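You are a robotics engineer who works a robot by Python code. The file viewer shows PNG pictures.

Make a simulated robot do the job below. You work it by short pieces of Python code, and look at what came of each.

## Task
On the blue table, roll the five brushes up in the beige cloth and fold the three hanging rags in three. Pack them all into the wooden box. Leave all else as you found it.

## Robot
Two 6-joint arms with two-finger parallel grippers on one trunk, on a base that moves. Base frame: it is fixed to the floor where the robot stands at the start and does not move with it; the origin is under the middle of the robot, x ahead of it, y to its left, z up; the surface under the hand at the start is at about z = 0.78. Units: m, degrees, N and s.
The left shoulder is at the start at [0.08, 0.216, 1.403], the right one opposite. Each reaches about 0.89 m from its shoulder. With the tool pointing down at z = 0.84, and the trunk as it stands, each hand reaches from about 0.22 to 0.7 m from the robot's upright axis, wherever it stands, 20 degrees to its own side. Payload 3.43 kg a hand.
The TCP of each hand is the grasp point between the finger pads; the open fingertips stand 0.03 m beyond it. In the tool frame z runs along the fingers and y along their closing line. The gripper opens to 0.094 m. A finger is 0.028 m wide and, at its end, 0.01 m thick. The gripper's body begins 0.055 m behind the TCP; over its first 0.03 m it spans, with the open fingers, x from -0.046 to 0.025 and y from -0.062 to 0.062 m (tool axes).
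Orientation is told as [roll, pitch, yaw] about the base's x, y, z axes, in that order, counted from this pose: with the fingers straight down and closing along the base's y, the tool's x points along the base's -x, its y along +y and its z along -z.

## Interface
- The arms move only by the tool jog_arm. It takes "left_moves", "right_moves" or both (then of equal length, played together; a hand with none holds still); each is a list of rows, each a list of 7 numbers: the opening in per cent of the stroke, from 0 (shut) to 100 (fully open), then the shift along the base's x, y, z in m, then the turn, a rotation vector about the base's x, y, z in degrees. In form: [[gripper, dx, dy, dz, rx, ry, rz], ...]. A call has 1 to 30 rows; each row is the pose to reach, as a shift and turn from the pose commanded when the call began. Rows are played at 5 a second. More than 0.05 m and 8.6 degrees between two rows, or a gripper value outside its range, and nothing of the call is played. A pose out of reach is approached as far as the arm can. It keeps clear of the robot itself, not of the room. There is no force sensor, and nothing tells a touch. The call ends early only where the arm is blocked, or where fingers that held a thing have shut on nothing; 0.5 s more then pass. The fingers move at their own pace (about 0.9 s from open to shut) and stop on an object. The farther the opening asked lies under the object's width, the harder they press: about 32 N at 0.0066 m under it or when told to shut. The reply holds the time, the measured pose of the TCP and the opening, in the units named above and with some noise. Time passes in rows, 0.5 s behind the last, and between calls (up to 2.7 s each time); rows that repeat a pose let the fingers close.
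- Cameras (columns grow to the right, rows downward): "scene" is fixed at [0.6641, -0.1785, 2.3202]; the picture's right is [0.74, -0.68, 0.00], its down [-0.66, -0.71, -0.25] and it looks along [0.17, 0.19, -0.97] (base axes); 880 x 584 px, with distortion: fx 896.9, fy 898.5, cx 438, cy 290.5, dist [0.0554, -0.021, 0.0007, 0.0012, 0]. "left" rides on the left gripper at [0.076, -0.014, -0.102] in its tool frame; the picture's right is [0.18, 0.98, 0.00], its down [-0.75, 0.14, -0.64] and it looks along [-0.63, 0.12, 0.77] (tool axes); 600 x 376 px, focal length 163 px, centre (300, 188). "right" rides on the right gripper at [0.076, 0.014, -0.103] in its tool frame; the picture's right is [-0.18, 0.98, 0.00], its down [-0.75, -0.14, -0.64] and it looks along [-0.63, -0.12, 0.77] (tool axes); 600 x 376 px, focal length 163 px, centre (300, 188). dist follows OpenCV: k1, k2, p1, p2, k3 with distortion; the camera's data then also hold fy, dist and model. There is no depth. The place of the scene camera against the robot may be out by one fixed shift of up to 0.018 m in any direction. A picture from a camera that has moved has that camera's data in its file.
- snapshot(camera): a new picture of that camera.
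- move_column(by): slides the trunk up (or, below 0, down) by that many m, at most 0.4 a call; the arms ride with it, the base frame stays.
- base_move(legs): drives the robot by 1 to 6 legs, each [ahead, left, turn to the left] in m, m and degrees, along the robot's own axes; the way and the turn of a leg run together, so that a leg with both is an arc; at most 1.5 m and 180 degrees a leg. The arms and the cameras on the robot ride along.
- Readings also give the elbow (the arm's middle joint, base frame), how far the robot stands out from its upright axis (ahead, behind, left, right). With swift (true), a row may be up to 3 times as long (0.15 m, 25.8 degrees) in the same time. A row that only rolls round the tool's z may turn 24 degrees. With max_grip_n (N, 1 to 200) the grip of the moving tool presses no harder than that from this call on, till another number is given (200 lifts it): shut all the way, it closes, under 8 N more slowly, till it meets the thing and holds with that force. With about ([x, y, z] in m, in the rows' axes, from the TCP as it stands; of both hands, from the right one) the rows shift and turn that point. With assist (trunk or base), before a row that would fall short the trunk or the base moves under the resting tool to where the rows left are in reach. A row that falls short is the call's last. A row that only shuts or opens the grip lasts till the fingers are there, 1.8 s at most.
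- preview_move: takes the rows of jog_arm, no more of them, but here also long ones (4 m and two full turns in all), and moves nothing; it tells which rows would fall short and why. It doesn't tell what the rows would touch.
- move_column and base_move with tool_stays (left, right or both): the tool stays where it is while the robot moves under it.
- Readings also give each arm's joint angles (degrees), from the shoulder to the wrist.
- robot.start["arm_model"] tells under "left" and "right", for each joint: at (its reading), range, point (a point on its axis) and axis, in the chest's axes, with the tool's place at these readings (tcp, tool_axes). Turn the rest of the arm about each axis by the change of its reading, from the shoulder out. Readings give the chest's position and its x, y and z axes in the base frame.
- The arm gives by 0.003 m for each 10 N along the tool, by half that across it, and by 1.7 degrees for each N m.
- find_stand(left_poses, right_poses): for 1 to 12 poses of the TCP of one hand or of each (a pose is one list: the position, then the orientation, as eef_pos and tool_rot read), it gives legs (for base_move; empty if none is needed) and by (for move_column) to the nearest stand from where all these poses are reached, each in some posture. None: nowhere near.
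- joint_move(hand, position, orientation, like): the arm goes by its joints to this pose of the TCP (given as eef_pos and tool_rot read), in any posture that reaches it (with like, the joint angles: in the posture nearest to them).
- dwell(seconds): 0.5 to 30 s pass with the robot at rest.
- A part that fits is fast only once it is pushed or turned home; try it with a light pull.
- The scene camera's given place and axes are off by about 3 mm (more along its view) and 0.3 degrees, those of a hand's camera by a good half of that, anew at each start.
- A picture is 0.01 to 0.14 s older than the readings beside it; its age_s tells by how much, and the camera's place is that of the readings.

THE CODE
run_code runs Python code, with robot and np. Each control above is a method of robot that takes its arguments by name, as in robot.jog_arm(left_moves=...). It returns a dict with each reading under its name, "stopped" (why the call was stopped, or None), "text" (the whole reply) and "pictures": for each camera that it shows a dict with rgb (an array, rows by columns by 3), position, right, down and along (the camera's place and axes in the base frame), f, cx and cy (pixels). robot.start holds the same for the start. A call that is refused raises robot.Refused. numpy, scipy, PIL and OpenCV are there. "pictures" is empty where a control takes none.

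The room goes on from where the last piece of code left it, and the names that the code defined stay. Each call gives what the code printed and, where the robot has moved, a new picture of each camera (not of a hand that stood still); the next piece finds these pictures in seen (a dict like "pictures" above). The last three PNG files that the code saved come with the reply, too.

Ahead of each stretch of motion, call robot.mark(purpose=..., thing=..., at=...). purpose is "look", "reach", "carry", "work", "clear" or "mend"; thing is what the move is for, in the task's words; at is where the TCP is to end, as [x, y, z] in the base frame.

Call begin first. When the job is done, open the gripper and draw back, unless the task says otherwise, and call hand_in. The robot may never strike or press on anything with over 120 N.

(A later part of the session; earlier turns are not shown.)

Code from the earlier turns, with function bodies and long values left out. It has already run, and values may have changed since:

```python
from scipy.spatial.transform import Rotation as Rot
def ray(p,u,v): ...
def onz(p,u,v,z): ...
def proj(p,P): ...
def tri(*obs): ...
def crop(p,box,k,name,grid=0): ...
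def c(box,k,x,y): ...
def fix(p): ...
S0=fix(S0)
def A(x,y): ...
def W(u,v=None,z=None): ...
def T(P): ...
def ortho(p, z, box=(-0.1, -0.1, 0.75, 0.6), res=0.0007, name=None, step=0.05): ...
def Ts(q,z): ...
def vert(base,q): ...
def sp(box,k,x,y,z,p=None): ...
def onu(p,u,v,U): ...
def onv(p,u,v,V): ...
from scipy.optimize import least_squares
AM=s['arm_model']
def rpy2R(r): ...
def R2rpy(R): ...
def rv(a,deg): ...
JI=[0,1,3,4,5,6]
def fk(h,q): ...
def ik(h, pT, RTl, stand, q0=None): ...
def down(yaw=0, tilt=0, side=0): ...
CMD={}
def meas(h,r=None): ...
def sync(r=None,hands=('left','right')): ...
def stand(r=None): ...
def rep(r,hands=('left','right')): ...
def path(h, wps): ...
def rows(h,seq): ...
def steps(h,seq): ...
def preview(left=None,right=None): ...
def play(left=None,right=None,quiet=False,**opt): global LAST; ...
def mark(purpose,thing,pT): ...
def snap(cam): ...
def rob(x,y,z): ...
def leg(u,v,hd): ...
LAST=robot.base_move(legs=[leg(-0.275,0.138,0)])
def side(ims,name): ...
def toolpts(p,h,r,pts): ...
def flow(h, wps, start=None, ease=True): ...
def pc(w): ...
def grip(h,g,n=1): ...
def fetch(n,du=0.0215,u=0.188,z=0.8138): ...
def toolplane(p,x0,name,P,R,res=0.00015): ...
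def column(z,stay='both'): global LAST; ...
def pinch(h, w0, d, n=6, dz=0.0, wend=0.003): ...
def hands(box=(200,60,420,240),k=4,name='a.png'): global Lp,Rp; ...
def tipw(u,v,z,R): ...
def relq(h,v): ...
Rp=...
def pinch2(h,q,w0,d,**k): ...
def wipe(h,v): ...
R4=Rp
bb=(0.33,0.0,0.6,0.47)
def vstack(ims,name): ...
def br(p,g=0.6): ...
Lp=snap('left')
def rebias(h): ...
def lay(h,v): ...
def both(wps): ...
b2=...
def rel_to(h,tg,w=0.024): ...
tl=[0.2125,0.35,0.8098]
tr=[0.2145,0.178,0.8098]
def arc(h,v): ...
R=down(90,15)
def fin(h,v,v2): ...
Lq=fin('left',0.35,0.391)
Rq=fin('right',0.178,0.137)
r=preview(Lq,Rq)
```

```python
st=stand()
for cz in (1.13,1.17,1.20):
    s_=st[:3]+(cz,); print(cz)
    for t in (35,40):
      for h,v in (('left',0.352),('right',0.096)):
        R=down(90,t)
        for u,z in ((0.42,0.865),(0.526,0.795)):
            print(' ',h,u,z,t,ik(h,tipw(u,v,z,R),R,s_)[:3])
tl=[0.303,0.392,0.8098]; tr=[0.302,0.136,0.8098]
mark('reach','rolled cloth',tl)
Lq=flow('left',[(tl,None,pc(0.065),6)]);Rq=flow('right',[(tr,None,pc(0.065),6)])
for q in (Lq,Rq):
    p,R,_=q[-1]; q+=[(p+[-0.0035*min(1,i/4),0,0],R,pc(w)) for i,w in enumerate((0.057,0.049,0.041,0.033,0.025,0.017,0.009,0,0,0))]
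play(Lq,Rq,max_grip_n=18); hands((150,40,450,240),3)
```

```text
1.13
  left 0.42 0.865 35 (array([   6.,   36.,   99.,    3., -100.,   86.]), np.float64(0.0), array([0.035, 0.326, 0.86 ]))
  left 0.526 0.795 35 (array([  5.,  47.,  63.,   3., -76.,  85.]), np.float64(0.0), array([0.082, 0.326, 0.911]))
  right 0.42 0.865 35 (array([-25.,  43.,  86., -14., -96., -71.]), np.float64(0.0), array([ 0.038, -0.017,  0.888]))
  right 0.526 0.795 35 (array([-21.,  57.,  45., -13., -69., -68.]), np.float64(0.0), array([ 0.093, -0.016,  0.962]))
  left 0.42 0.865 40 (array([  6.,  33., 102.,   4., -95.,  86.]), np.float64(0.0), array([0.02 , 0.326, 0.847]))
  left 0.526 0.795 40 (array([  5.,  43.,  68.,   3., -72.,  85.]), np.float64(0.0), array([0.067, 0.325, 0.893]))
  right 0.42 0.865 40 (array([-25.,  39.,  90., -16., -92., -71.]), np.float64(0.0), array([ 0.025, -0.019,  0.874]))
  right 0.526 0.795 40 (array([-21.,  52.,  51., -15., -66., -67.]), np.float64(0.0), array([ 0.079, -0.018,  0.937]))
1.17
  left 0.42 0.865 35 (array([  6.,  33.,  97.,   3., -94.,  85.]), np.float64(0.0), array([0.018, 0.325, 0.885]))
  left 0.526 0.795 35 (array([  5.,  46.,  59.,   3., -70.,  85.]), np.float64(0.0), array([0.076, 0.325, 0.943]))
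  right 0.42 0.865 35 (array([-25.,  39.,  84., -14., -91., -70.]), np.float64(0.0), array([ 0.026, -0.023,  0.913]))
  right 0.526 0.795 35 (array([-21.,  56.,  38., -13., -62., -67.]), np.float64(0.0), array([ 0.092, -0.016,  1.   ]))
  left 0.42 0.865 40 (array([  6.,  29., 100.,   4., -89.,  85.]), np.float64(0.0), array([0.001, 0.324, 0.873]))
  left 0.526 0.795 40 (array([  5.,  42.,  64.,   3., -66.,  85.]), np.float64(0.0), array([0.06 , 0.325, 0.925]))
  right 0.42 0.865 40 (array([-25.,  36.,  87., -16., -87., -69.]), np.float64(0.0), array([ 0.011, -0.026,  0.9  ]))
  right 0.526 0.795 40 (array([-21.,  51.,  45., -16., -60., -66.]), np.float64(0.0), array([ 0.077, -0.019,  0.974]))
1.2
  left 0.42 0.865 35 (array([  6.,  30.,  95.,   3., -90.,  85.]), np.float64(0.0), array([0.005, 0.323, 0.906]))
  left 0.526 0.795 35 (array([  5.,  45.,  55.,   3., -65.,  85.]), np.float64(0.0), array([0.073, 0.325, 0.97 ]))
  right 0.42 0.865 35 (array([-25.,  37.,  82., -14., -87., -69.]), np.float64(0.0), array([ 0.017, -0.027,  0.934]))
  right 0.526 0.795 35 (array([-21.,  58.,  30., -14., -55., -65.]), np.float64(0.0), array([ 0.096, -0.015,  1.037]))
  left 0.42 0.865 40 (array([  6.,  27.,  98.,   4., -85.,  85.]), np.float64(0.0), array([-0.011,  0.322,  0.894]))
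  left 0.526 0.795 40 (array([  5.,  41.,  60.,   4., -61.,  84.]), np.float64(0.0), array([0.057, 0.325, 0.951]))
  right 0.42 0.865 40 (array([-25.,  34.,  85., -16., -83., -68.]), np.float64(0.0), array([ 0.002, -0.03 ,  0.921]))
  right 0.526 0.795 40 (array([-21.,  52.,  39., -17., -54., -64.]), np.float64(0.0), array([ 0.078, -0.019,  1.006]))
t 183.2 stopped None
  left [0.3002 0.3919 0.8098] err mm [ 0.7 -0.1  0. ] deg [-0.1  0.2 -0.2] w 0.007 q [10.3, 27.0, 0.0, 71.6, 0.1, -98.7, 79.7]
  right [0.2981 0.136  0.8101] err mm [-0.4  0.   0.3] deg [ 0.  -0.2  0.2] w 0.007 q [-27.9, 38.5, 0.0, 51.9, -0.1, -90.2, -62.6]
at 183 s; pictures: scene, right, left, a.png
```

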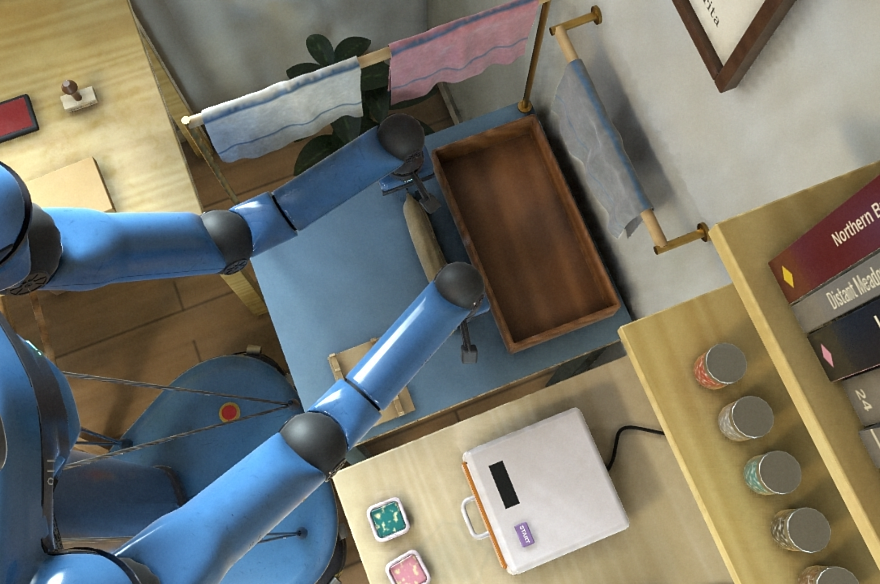

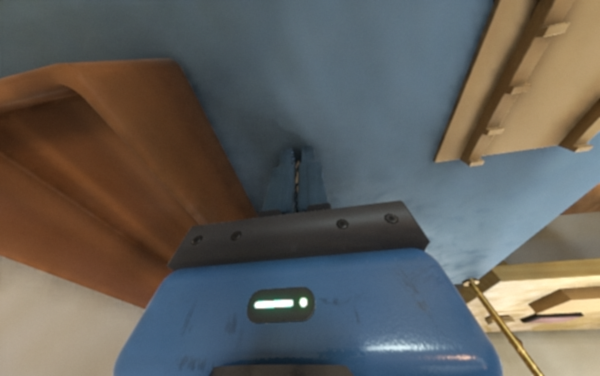

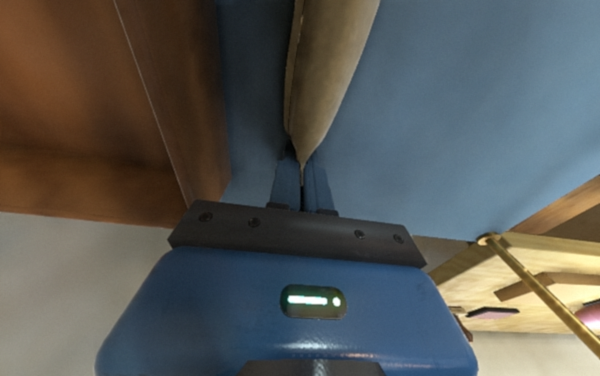

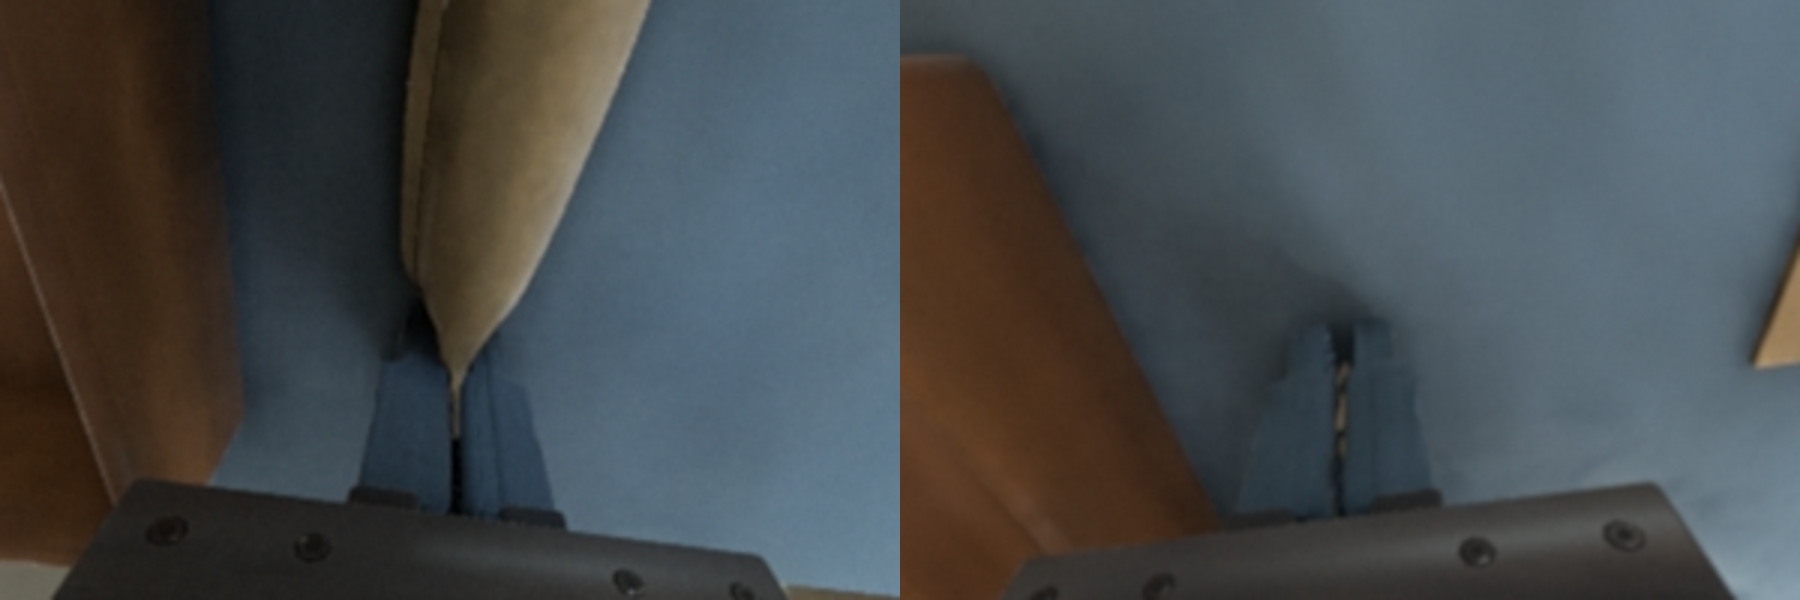

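```python
VL,VR,SDL,DZL=0.392,0.136,0,0.0
Lq,Rq=both([(0.299,-0.004,0.815,4,4),(0.315,-0.02,0.858,15,4),(0.38,-0.036,0.866,26,4),(0.46,-0.04,0.858,32,5)])
r=preview(Lq,Rq)
if 'short' not in r['text']:
    mark('carry','rolled cloth',Lq[-1][0]); play(Lq,Rq); column(1.17); hands((150,0,450,240),3)
```

```text
left 17 max step [0.019 3.151]
right 17 max step [0.019 3.151]
every row is in reach
t 187.2 stopped None
  left [0.4442 0.3517 0.8822] err mm [ 0.1 -0.3 -1.2] deg [ 0.1 -0.1 -0.1] w 0.007 q [5.5, 32.7, 0.0, 69.4, 3.0, -70.1, 84.4]
  right [0.4439 0.096  0.8834] err mm [-0.2  0.  -0. ] deg [-0.1  0.2 -0. ] w 0.007 q [-22.7, 42.2, 0.0, 52.9, -12.8, -65.9, -65.3]
None (np.float64(-0.2882760308059599), np.float64(0.0861849758528784), np.float64(-0.21307406165874454), np.float64(1.1703))
t 190.1 stopped None
  left [0.4449 0.352  0.8825] err mm [ 0.8  0.  -0.9] deg [ 0.1 -0.1 -0.1] w 0.007 q [5.5, 39.6, 0.0, 83.4, 2.8, -91.0, 85.4]
  right [0.4444 0.0957 0.8839] err mm [ 0.3 -0.3  0.5] deg [-0.1  0.3 -0. ] w 0.007 q [-22.7, 46.9, 0.0, 69.7, -11.7, -86.9, -70.0]
at 190 s; pictures: scene, right, left, a.png
```

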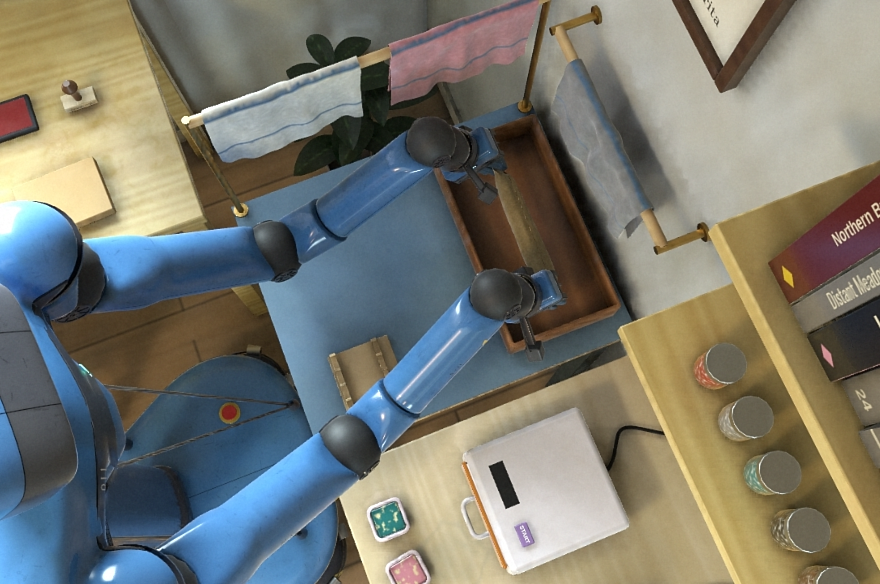

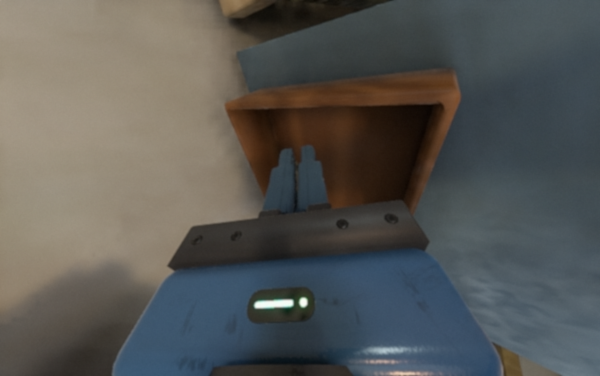

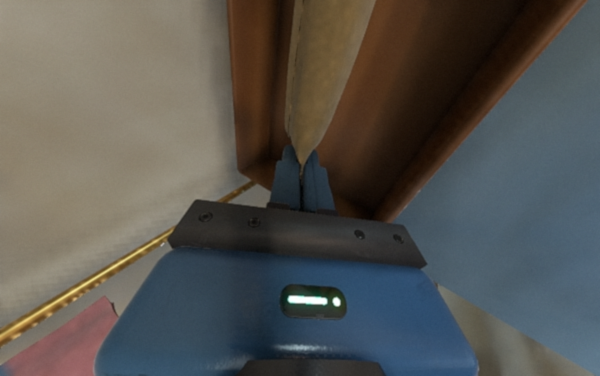

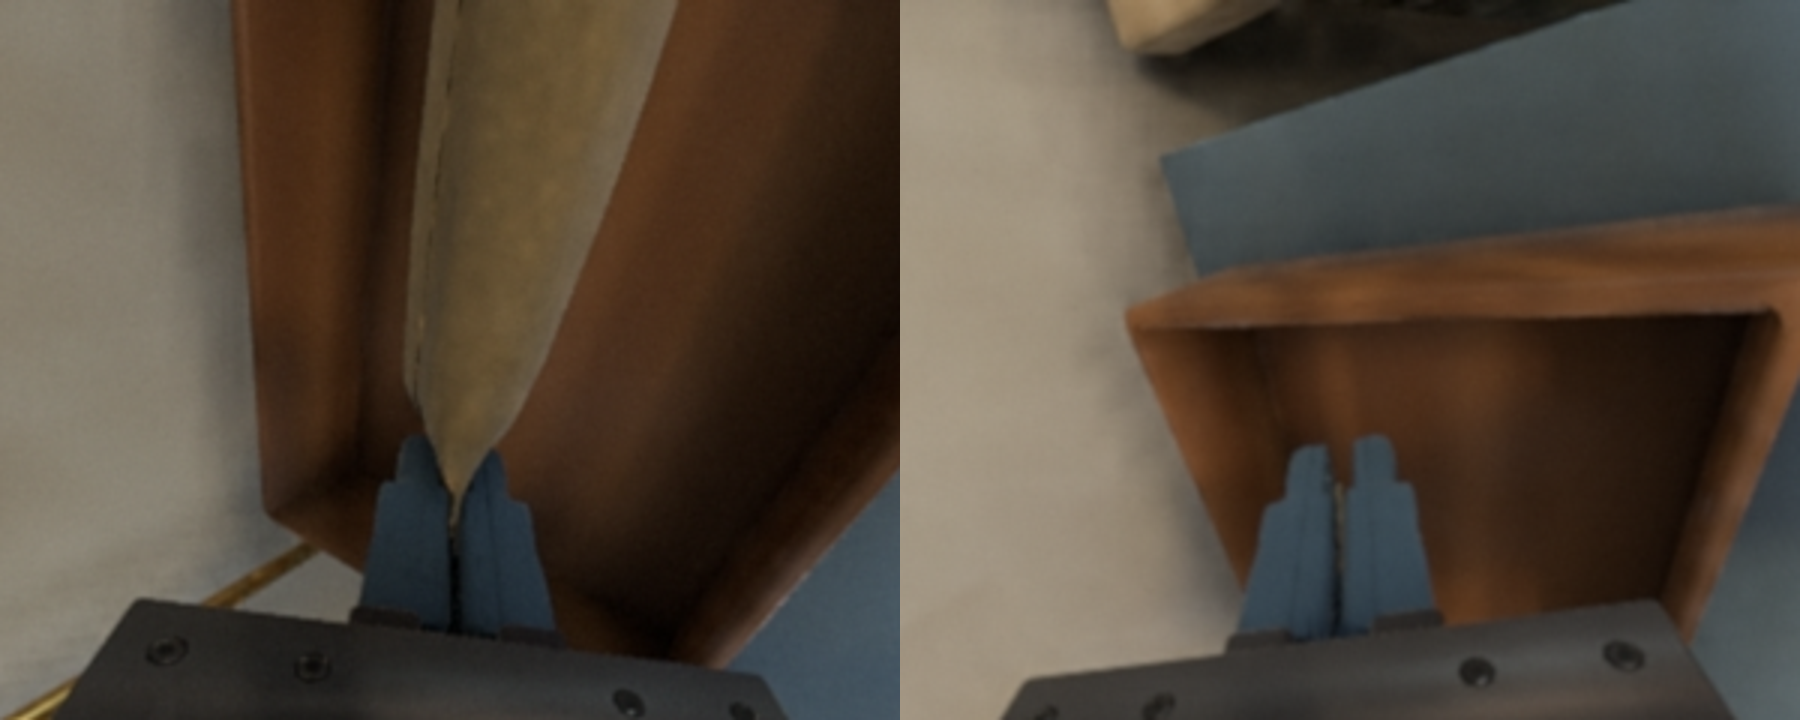

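```python
L5,R5=Lp,Rp
X,e=tri((R5,150+(1127-900)/3-.5,316/3-.5),(S0,*A(1350,912)));print('rim BR',T(X),e)
X,e=tri((L5,150+264/3-.5,512/3-.5),(S0,*A(1088,342)));print('rim BL',T(X),e)
vstack([ortho(br(p),0.786,box=bb,res=0.0006,step=0.02) for p in (L5,R5)]+[ortho(br(p),0.841,box=bb,res=0.0006,step=0.02) for p in (L5,R5)],'b.png')
Lq,Rq=both([(0.505,-0.04,0.83,32,4),(0.526,-0.04,0.804,32,4),(0.527,-0.04,0.7955,32,2)])
r=preview(Lq,Rq)
```

```text
rim BR [0.5632 0.0498 0.8396] [0.0003, 0.0003]
rim BL [0.5612 0.4225 0.8458] [0.0016, 0.0016]
left 10 max step [0.015 0.064]
right 10 max step [0.016 0.116]
every row is in reach
at 191 s; pictures: scene, b.png
```

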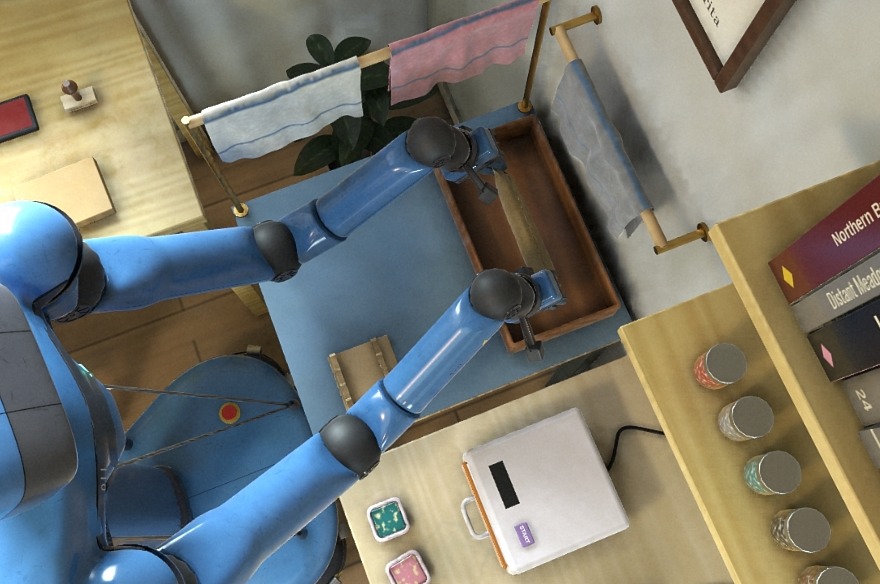

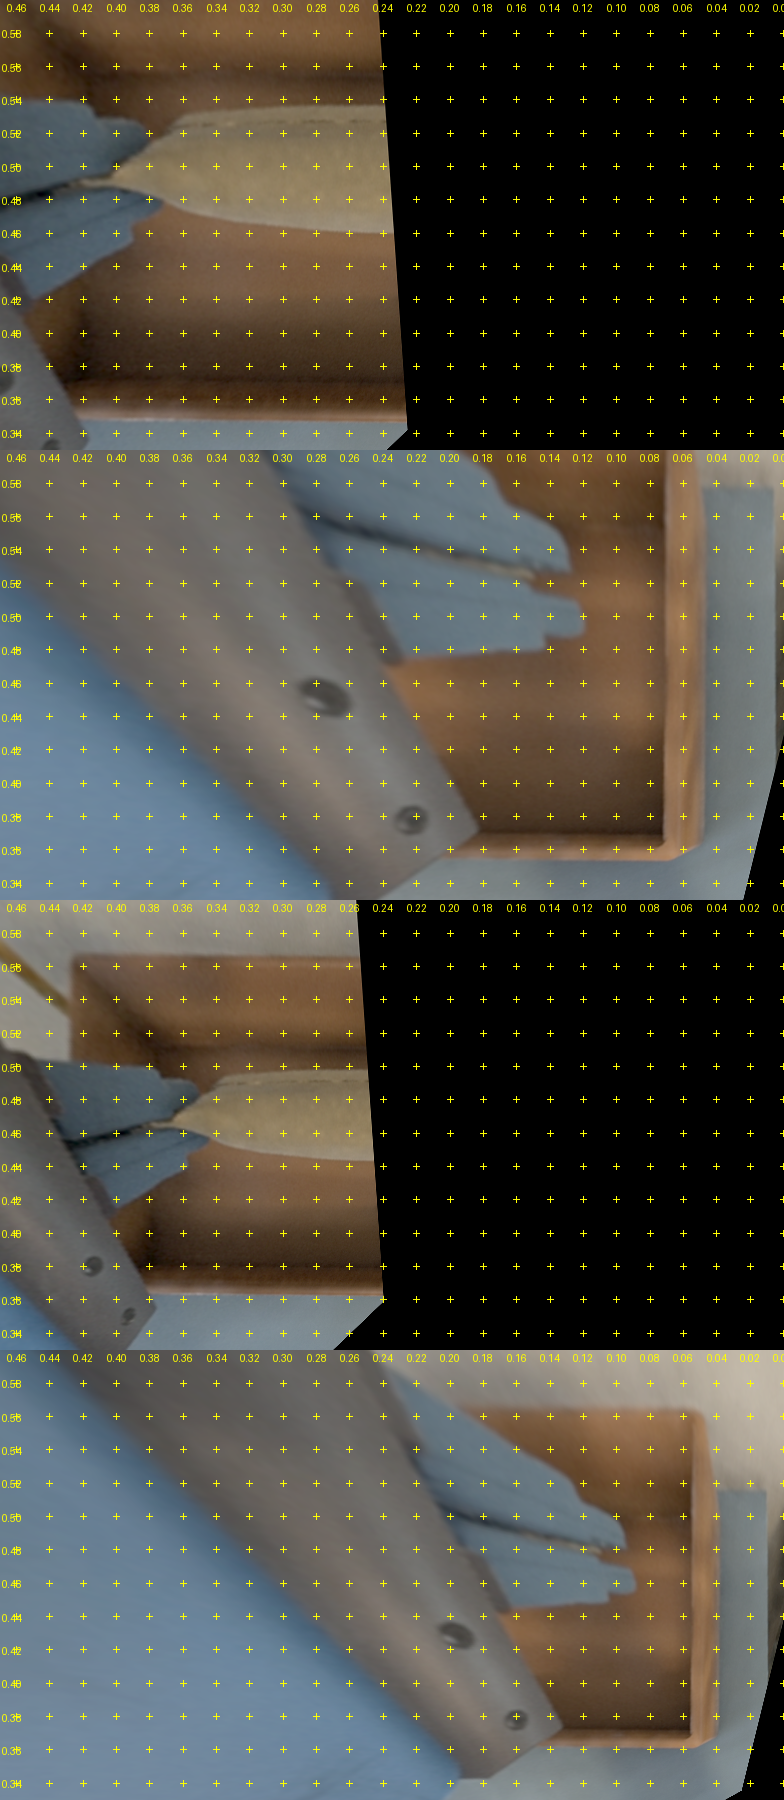

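```python
Lq,Rq=both([(0.507,-0.04,0.83,32,4),(0.528,-0.04,0.804,32,4),(0.529,-0.04,0.795,32,2)])
mark('carry','rolled cloth',Lq[-1][0]); play(Lq,Rq)
def out(h):
    p,R=CMD[h]; y=R[:,1]*np.sign(R[0,1])
    q=[(p+y*0.001,R,pc(0.019)),(p+y*0.005,R,pc(0.019)),(p+y*0.005,R,pc(0.019))]
    return q+flow(h,[(p+y*0.005-0.05*R[:,2],R,pc(0.019),5),(p+y*0.005-0.085*R[:,2],R,pc(0.019),3)],start=q[-1])
Lq,Rq=out('left'),out('right')
mark('clear','rolled cloth',Lq[-1][0]); play(Lq,Rq); hands((150,0,450,240),3)
Sp=snap('scene'); ortho(br(Sp,0.7),0.8,box=bb,res=0.0004,step=0.02,name='b.png')
```

```text
t 193.1 stopped None
  left [0.5134 0.3514 0.8204] err mm [ 0.3 -0.6 -0. ] deg [ 0.1 -0.1 -0.1] w 0.007 q [4.9, 48.6, 0.0, 54.5, 2.6, -71.1, 85.1]
  right [0.513  0.0963 0.8199] err mm [-0.1  0.3 -0.5] deg [ 0.1 -0.2  0.1] w 0.007 q [-20.4, 61.1, 0.0, 29.4, -12.1, -60.4, -66.7]
t 196.0 stopped None
  left [0.4723 0.3521 0.8946] err mm [ 0.   0.1 -0.6] deg [ 0.1 -0.1 -0.1] w 0.0191 q [5.3, 44.7, 0.0, 75.9, 2.7, -88.6, 85.5]
  right [0.472  0.0964 0.8943] err mm [-0.3  0.4 -0.9] deg [ 0.1 -0.2 -0. ] w 0.0187 q [-21.7, 52.1, 0.0, 61.1, -11.2, -83.0, -70.1]
at 196 s; pictures: scene, right, left, a.png, b.png
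```

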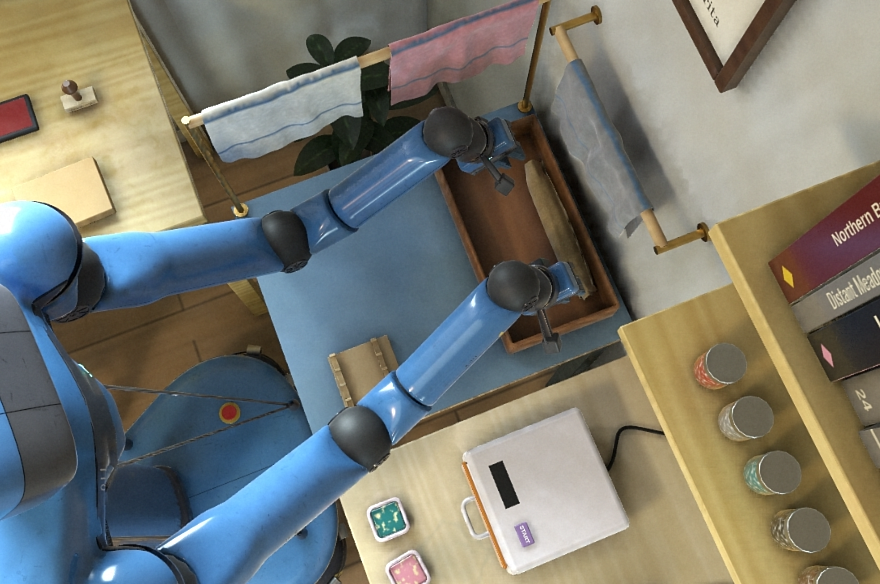

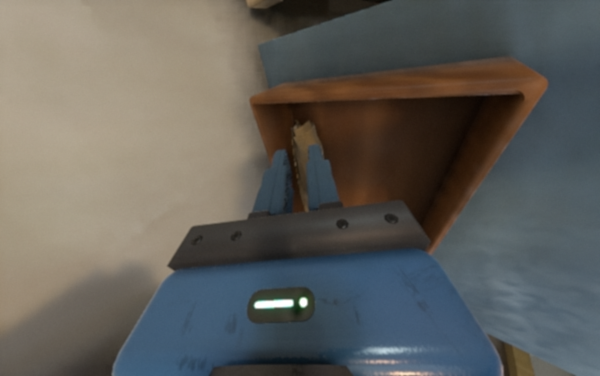

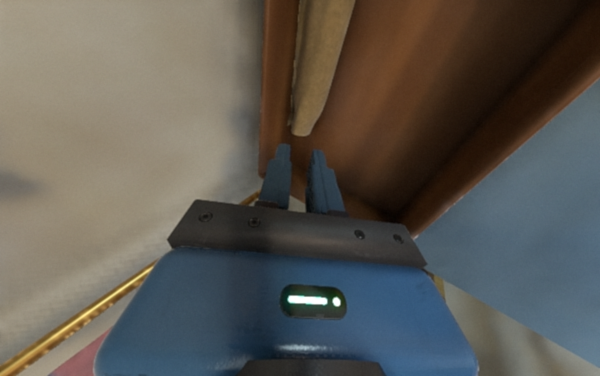

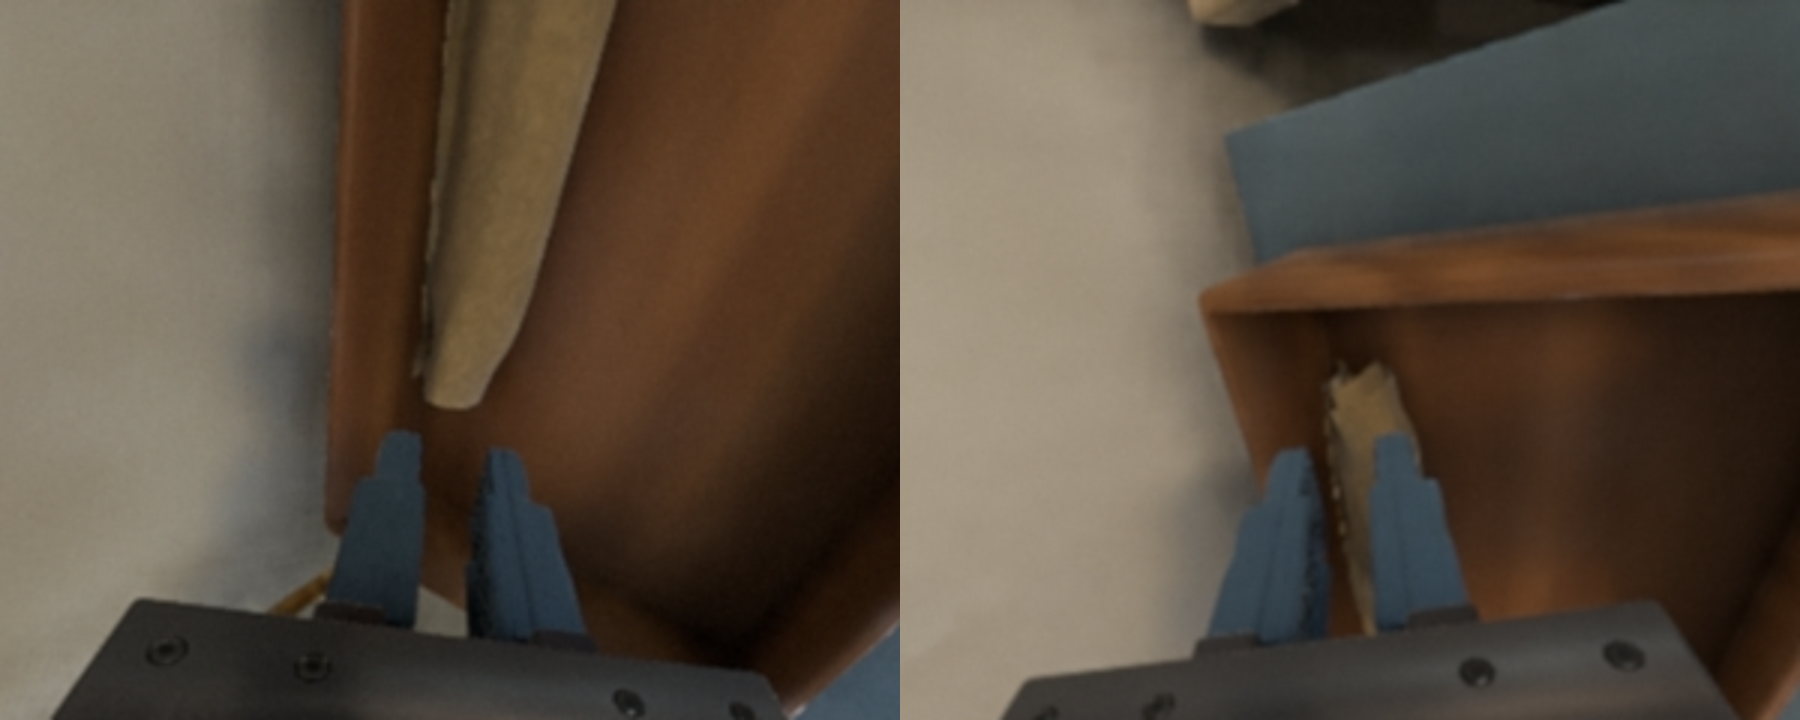

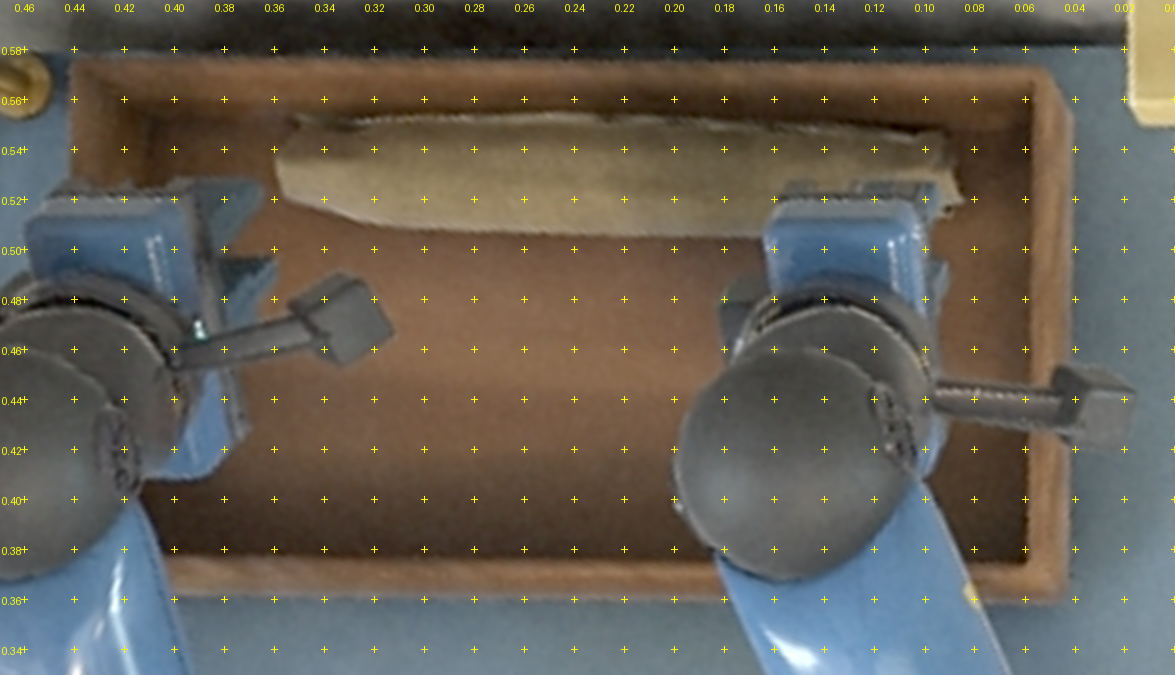

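```python
crop(br(R4,0.7),(0,230,160,376),6,'a.png',20)
crop(br(L5,0.7),(0,230,180,376),6,'b.png',20)
crop(S0,(170,0,560,180),5,'c.png',20)
```

```text
at 196 s; pictures: a.png, b.png, c.png
```

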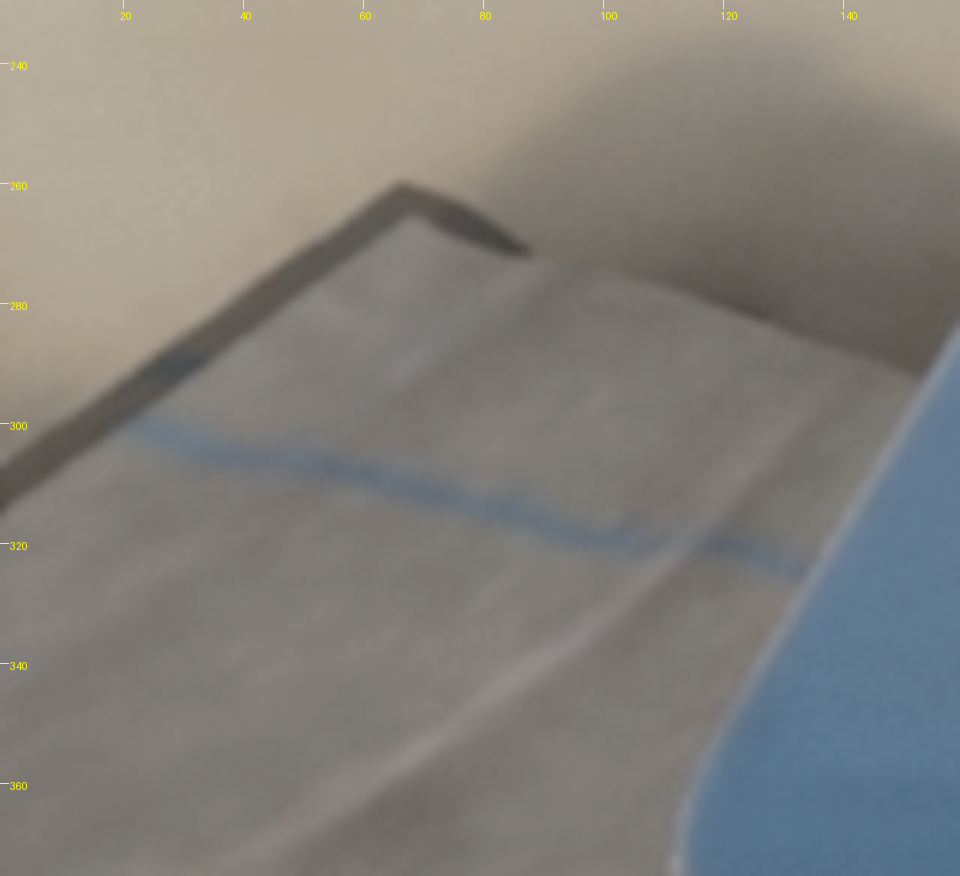

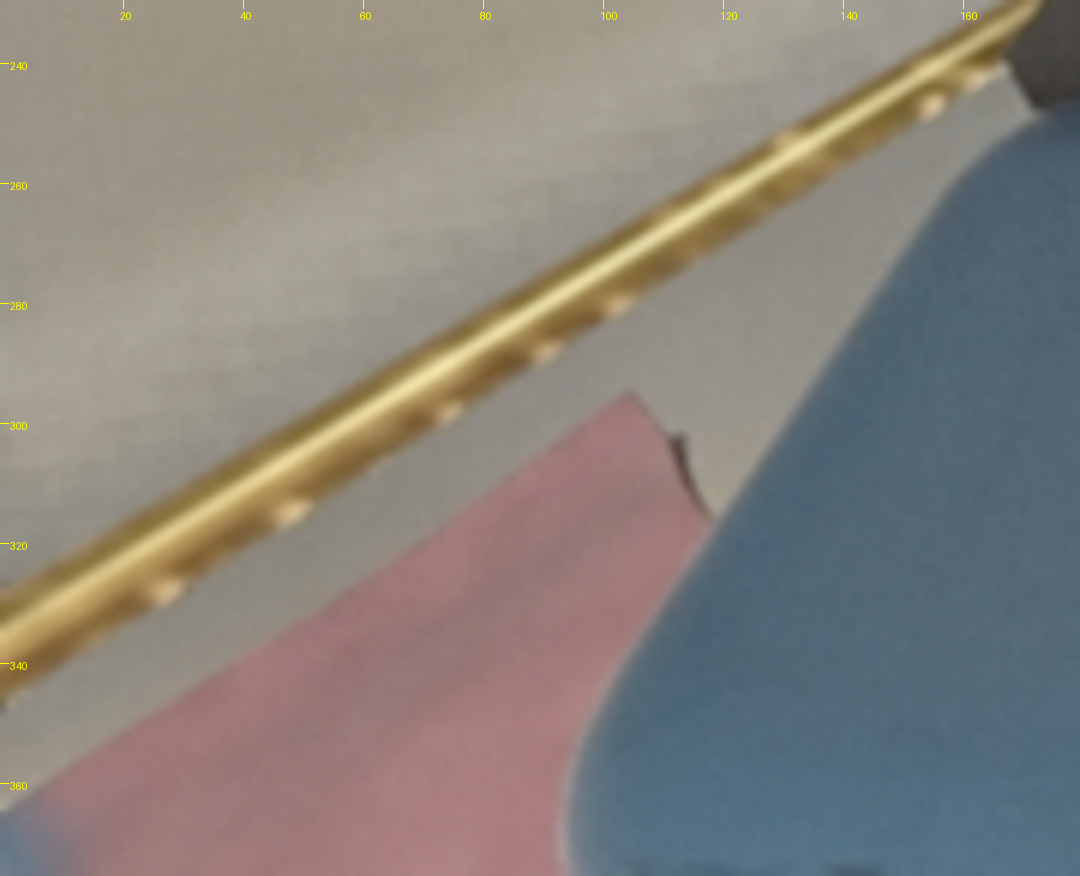

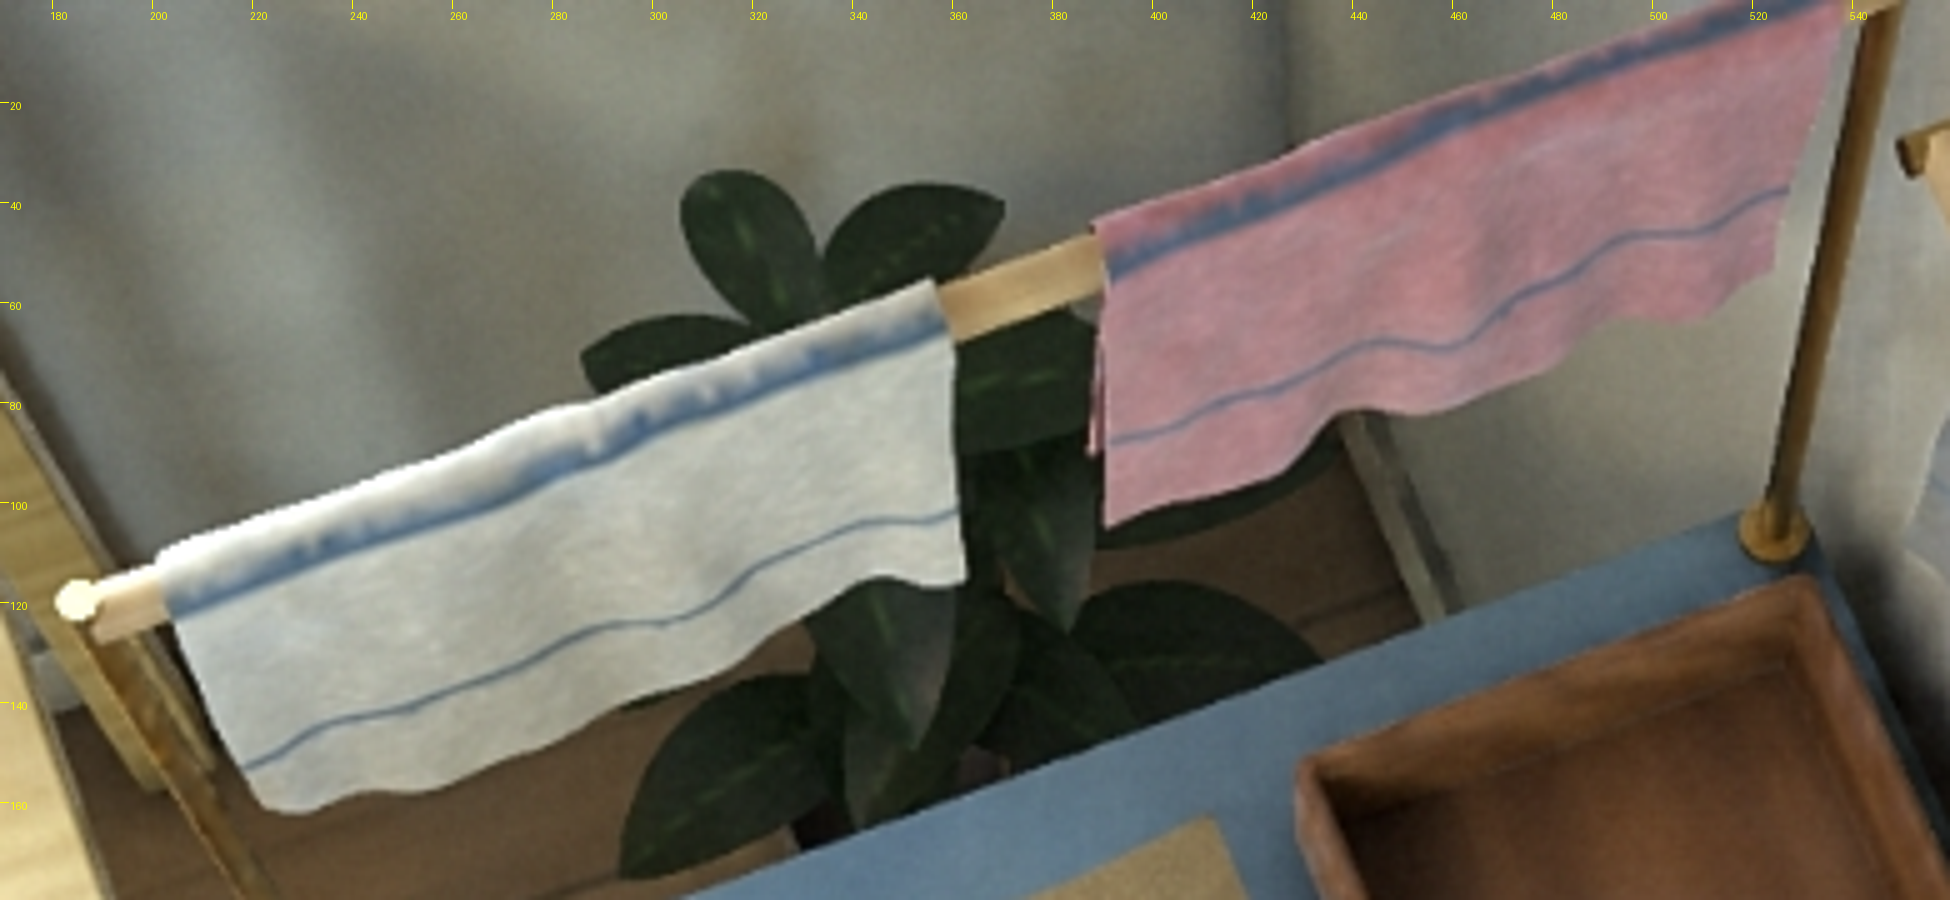

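```python
def t3(*o):
    X,e=tri(*o); return T(X).round(4),e
print('grey front R',t3((R4,*c((0,230),6,410,215)),(S0,*c((520,0),4,390,953))))
print('grey back R',t3((R4,*c((0,230),6,402,180)),(S0,*c((520,0),4,432,952))))
print('grey stripe R',t3((R4,*c((0,230),6,128,425)),(S0,*c((520,0),4,412,915))))
print('pink far',t3((L5,*c((0,230),6,630,390)),(S0,*c((170,0),5,1773,268))))
for U in (0.545,0.555,0.565):
    print(U,[onu(S0,*c((520,0),4,*q),U).round(3) for q in [(565,990),(158,112),(508,838),(218,242)]], onu(S0,*c((520,0),4,122,440),U-0.012).round(3))
for n,q in dict(wnear=(265,808),wfar=(965,580),pnear=(1105,530),pnearb=(1092,455),wtopn=(162,585),wtopf=(945,312),ptopn=(1100,255)).items(): print(n,onv(S0,*c((170,0),5,*q),0.469).round(3),onv(S0,*c((170,0),5,*q),0.457).round(3))
```

```text
grey front R (array([0.5349, 0.106 , 1.0707]), [0.0007, 0.0007])
grey back R (array([0.5497, 0.1015, 1.069 ]), [0.0011, 0.0011])
grey stripe R (array([0.5324, 0.105 , 1.1197]), [0.0008, 0.0008])
pink far (array([0.5424, 0.4603, 1.0087]), [0.001, 0.001])
0.545 [array([0.545, 0.045, 1.192]), array([0.545, 0.385, 1.2  ]), array([0.545, 0.097, 1.205]), array([0.545, 0.332, 1.199])] [0.533 0.34  1.042]
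0.555 [array([0.555, 0.051, 1.164]), array([0.555, 0.399, 1.172]), array([0.555, 0.104, 1.177]), array([0.555, 0.345, 1.171])] [0.543 0.353 1.01 ]
0.565 [array([0.565, 0.057, 1.135]), array([0.565, 0.413, 1.144]), array([0.565, 0.111, 1.149]), array([0.565, 0.358, 1.143])] [0.553 0.366 0.977]
wnear [0.03  0.469 0.99 ] [0.032 0.457 1.014]
wfar [0.265 0.469 0.975] [0.263 0.457 1.   ]
pnear [0.314 0.469 0.975] [0.311 0.457 1.   ]
pnearb [0.312 0.469 1.028] [0.309 0.457 1.052]
wtopn [0.037 0.469 1.144] [0.039 0.457 1.166]
wtopf [0.274 0.469 1.144] [0.271 0.457 1.165]
ptopn [0.322 0.469 1.145] [0.318 0.457 1.167]
at 196 s; pictures: none, as the robot has not moved
```

```python
OBS={'table':((0,0,0.75),(0.585,0.48,0.78)),'boxF':((0.36,0.044,0.78),(0.37,0.425,0.842)),'boxB':((0.555,0.044,0.78),(0.564,0.425,0.842)),
'boxR':((0.36,0.044,0.78),(0.564,0.054,0.842)),'boxL':((0.36,0.416,0.78),(0.564,0.425,0.842)),'rack':((0.068,0.015,0.78),(0.178,0.157,0.797)),
'post1':((0.006,0.463,0.78),(0.018,0.475,1.16)),'post2':((0.565,0.463,0.78),(0.577,0.475,1.16)),'rail':((0.012,0.459,1.135),(0.571,0.479,1.156)),
'white':((0.03,0.448,1.0),(0.272,0.49,1.157)),'pink':((0.313,0.448,1.0),(0.555,0.49,1.157)),'wall':((0.598,-1,0),(0.7,1,2.5)),
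'wrail':((0.532,0.04,1.195),(0.6,0.39,1.222)),'grey':((0.528,0.098,1.065),(0.556,0.34,1.22)),'shelf':((0.43,-1,1.17),(0.6,-0.025,1.23)),
'lamp':((0.19,-0.3,0.78),(0.44,-0.08,0.89)),'table2':((0.005,-1,0.75),(0.6,-0.03,0.80)),'desk':((-1,0.48,0.74),(-0.054,1,0.80)),'roll':((0.505,0.085,0.786),(0.553,0.36,0.82))}
def bodypts(h,p,R,w,el,wr,sh):
    P=[];rad=[];nm=[]
    def add(X,r,n):
        for x in X: P.append(x);rad.append(r);nm.append(n)
    t=np.linspace(0,1,12)[:,None]
    add(sh+(el-sh)*t,0.052,'upper');add(el+(wr-el)*t,0.041,'fore')
    add(wr+R[:,2]*0.075*t[::3],0.041,'wrist')
    add(p+np.array([[x,y,z] for x in (-0.046,-0.01,0.025) for y in (-0.062,-0.03,0,0.03,0.062) for z in (-0.055,-0.08,-0.105,-0.125)])@R.T,0.0,'body')
    sy=-0.014 if h=='left' else 0.014
    add(p+np.array([[0.082,sy,-0.108],[0.05,sy/2,-0.125]])@R.T,0.02,'cam')
    add(p+np.array([[x,s_*(w/2+d),z] for x in (-0.014,0.014) for s_ in (-1,1) for z,dd in ((0.03,0.01),(0.015,0.01),(0,0.014),(-0.02,0.014),(-0.04,0.014)) for d in (0,dd)])@R.T,0.0,'finger')
    return np.array(P),np.array(rad),nm
def ikq(h,pT,RTl,st,q0):
    Rc=rv([0,0,1],st[2]); p=Rc.T@(np.array(pT)-[st[0],st[1],st[3]]); R=Rc.T@RTl
    m=AM[h]; lo=np.array([m['range'][i][0] for i in JI],float);hi=np.array([m['range'][i][1] for i in JI],float)
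    def f(q):
        a,b,_=fk(h,q); return np.r_[(a-p),0.2*Rot.from_matrix(b@R.T).as_rotvec(),2e-5*(q-q0)]
    r=least_squares(f,np.clip(q0,lo+.01,hi-.01),bounds=(lo,hi),x_scale=50,max_nfev=40)
    pts=[Rc@x+[st[0],st[1],st[3]] for x in fk(h,r.x)[2]]
    return r.x,np.linalg.norm(r.fun[:6]),pts
def check(h,seq,st=None,q0=None,skip=(),thr=0.02,show=0):
    st=st or stand(); q=np.array(LAST[h+'_joint angles'])[JI] if q0 is None else np.array(q0,float)
    worst={};mx=0;me=0;allp=[]
    for i,(p,R,g) in enumerate(seq):
        q1,e,pts=ikq(h,p,R,st,q); mx=max(mx,np.abs(q1-q).max()) if (i or q0 is None) else 0; q=q1
        if e>0.002: print('  !',h,'row',i+1,'err',round(e,4),q.round(0))
        if show and (i%show==0 or i==len(seq)-1): print('   ',i+1,q.round(0),'el',pts[2].round(2),'wr',pts[4].round(2))
        P,rad,nm=bodypts(h,p,R,g/100*0.094,pts[2],pts[4],pts[1]); allp.append((P,rad))
        for n,(a,b) in OBS.items():
            if n in skip: continue
            d=np.maximum(np.array(a)-P,P-np.array(b)); d=np.linalg.norm(np.maximum(d,0),axis=1)+np.minimum(d.max(1),0)-rad; k=d.argmin()
            if d[k]<thr and d[k]<worst.get(n,(9,))[0]: worst[n]=(round(float(d[k]),3),nm[k],i+1)
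    print(h,'end q',q.round(0),'max joint step',round(mx,1),'near:',worst)
    return q,allp
def check2(Lq,Rq,st=None,q0=(None,None),**k):
    a=check('left',Lq,st,q0[0],**k); b=check('right',Rq,st,q0[1],**k)
    d=[(np.linalg.norm(x[0][:,None]-y[0][None],axis=2)-x[1][:,None]-y[1][None]).min() for x,y in zip(a[1],b[1])]
    print('arms apart min',round(min(d),3),'row',int(np.argmin(d))+1); return a[0],b[0]
def ori(az,tilt): return rv([0,0,1],az)@down(90,tilt)
# trial: rise to the wall rail, then down to the hem
def trial(h,v,az):
    return flow(h,[(tipw(0.485,v,1.0,ori(az*.5,60)),ori(az*.5,60),pc(0.02),6),(tipw(0.49,v,1.17,ori(az,82)),ori(az,82),None,6),(tipw(0.565,v,1.24,ori(az,88)),ori(az,88),None,6),(tipw(0.50,v,1.20,ori(az,90)),ori(az,90),None,4),(tipw(0.50,v,1.06,ori(az,112)),ori(az,112),pc(0.07),6),(tipw(0.55,v,1.06,ori(az,115)),ori(az,115),None,4)])
for az in (0,-15):
    check2(trial('left',0.32,az),trial('right',0.125,0),show=3)
```

```text
1 [  5.  42.  81.   3. -86.  86.] el [0.06 0.32 0.93] wr [0.35 0.35 1.07]
    4 [  3.  38.  95.   2. -81.  88.] el [0.04 0.31 0.91] wr [0.3  0.33 1.1 ]
    7 [  2.  38. 103.   2. -76.  89.] el [0.04 0.31 0.91] wr [0.27 0.32 1.13]
    10 [  2.  42. 106.   2. -72.  89.] el [0.06 0.31 0.93] wr [0.26 0.32 1.18]
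    13 [  2.  47. 105.   2. -69.  89.] el [0.08 0.31 0.95] wr [0.26 0.32 1.21]
    16 [  2.  55.  93.   2. -61.  89.] el [0.11 0.31 0.99] wr [0.31 0.32 1.24]
    19 [  2.  56.  90.   2. -58.  89.] el [0.11 0.31 1.  ] wr [0.32 0.32 1.24]
    22 [  2.  45. 105.   3. -60.  89.] el [0.08 0.31 0.94] wr [0.27 0.32 1.2 ]
    25 [  2.  32. 102.   4. -33.  87.] el [0.01 0.31 0.88] wr [0.27 0.32 1.08]
    28 [ 2. 26. 91. 22. -5. 69.] el [-0.02  0.31  0.86] wr [0.28 0.32 0.97]
    31 [  2.  32.  78. 155.  -4. -64.] el [0.02 0.31 0.88] wr [0.33 0.32 0.96]
    32 [  2.  34.  75. 163.  -6. -72.] el [0.03 0.31 0.89] wr [0.34 0.32 0.96]
left end q [  2.  34.  75. 163.  -6. -72.] max joint step 68.0 near: {'grey': (-0.011, 'finger', 16), 'wrail': (-0.013, 'finger', 16)}
    1 [-23.  50.  66. -13. -81. -70.] el [ 0.07 -0.02  0.96] wr [0.35 0.1  1.07]
    4 [-26.  46.  79. -20. -77. -68.] el [ 0.05 -0.    0.95] wr [0.3  0.12 1.1 ]
    7 [-28.  46.  86. -26. -72. -69.] el [0.04 0.   0.94] wr [0.27 0.12 1.13]
    10 [-29.  49.  90. -30. -67. -70.] el [0.05 0.01 0.96] wr [0.26 0.12 1.18]
    13 [-29.  53.  89. -32. -64. -71.] el [0.07 0.02 0.98] wr [0.26 0.12 1.21]
    16 [-26.  62.  75. -32. -56. -69.] el [0.09 0.02 1.03] wr [0.31 0.12 1.24]
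    19 [-26.  63.  73. -33. -53. -68.] el [0.1  0.02 1.04] wr [0.32 0.12 1.24]
    22 [-28.  52.  89. -35. -56. -69.] el [0.06 0.02 0.98] wr [0.26 0.12 1.2 ]
    25 [-28.  41.  85. -52. -36. -49.] el [ 0.02 -0.01  0.92] wr [0.27 0.12 1.08]
    28 [ -28.   36.   74. -100.  -26.   -0.] el [ 0.01 -0.02  0.9 ] wr [0.28 0.13 0.97]
    31 [ -26.   43.   59. -122.  -27.   24.] el [ 0.04 -0.01  0.93] wr [0.33 0.13 0.96]
    32 [ -25.   45.   55. -126.  -28.   28.] el [ 0.05 -0.01  0.94] wr [0.34 0.13 0.96]
right end q [ -25.   45.   55. -126.  -28.   28.] max joint step 20.0 near: {'grey': (-0.011, 'finger', 16), 'wrail': (-0.013, 'finger', 16)}
arms apart min 0.049 row 8
    1 [  5.  42.  81.   4. -86.  85.] el [0.06 0.33 0.93] wr [0.35 0.35 1.07]
    4 [  5.  38.  94.   8. -82.  83.] el [0.04 0.32 0.91] wr [0.3  0.34 1.1 ]
    7 [  6.  39. 101.  14. -77.  80.] el [0.05 0.33 0.91] wr [0.28 0.35 1.13]
    10 [  9.  43. 104.  23. -72.  78.] el [0.06 0.34 0.93] wr [0.27 0.37 1.18]
    13 [ 10.  48. 102.  26. -69.  77.] el [0.08 0.35 0.96] wr [0.27 0.38 1.21]
    16 [  9.  57.  89.  27. -62.  75.] el [0.11 0.35 1.  ] wr [0.32 0.38 1.24]
    19 [  9.  58.  87.  28. -59.  74.] el [0.11 0.35 1.01] wr [0.33 0.38 1.24]
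    22 [ 10.  47. 102.  28. -61.  76.] el [0.08 0.35 0.95] wr [0.27 0.38 1.2 ]
    25 [  9.  34.  99.  41. -38.  61.] el [0.02 0.34 0.89] wr [0.28 0.38 1.08]
    28 [  9.  28.  88.  85. -22.  15.] el [-0.01  0.33  0.87] wr [0.29 0.38 0.97]
    31 [  8.  34.  75. 109. -22. -10.] el [0.02 0.33 0.89] wr [0.33 0.38 0.96]
    32 [  8.  36.  72. 113. -22. -15.] el [0.03 0.33 0.9 ] wr [0.34 0.38 0.96]
left end q [  8.  36.  72. 113. -22. -15.] max joint step 18.8 near: {'wrail': (-0.013, 'finger', 16), 'grey': (-0.011, 'finger', 16)}
    1 [-23.  50.  66. -13. -81. -70.] el [ 0.07 -0.02  0.96] wr [0.35 0.1  1.07]
    4 [-26.  46.  79. -20. -77. -68.] el [ 0.05 -0.    0.95] wr [0.3  0.12 1.1 ]
    7 [-28.  46.  86. -26. -72. -69.] el [0.04 0.   0.94] wr [0.27 0.12 1.13]
    10 [-29.  49.  90. -30. -67. -70.] el [0.05 0.01 0.96] wr [0.26 0.12 1.18]
    13 [-29.  53.  89. -32. -64. -71.] el [0.07 0.02 0.98] wr [0.26 0.12 1.21]
    16 [-26.  62.  75. -32. -56. -69.] el [0.09 0.02 1.03] wr [0.31 0.12 1.24]
    19 [-26.  63.  73. -33. -53. -68.] el [0.1  0.02 1.04] wr [0.32 0.12 1.24]
    22 [-28.  52.  89. -35. -56. -69.] el [0.06 0.02 0.98] wr [0.26 0.12 1.2 ]
    25 [-28.  41.  85. -52. -36. -49.] el [ 0.02 -0.01  0.92] wr [0.27 0.12 1.08]
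    28 [ -28.   36.   74. -100.  -26.   -0.] el [ 0.01 -0.02  0.9 ] wr [0.28 0.13 0.97]
    31 [ -26.   43.   59. -122.  -27.   24.] el [ 0.04 -0.01  0.93] wr [0.33 0.13 0.96]
    32 [ -25.   45.   55. -126.  -28.   28.] el [ 0.05 -0.01  0.94] wr [0.34 0.13 0.96]
right end q [ -25.   45.   55. -126.  -28.   28.] max joint step 20.0 near: {'grey': (-0.011, 'finger', 16), 'wrail': (-0.013, 'finger', 16)}
arms apart min 0.063 row 6
at 196 s; pictures: none, as the robot has not moved
```

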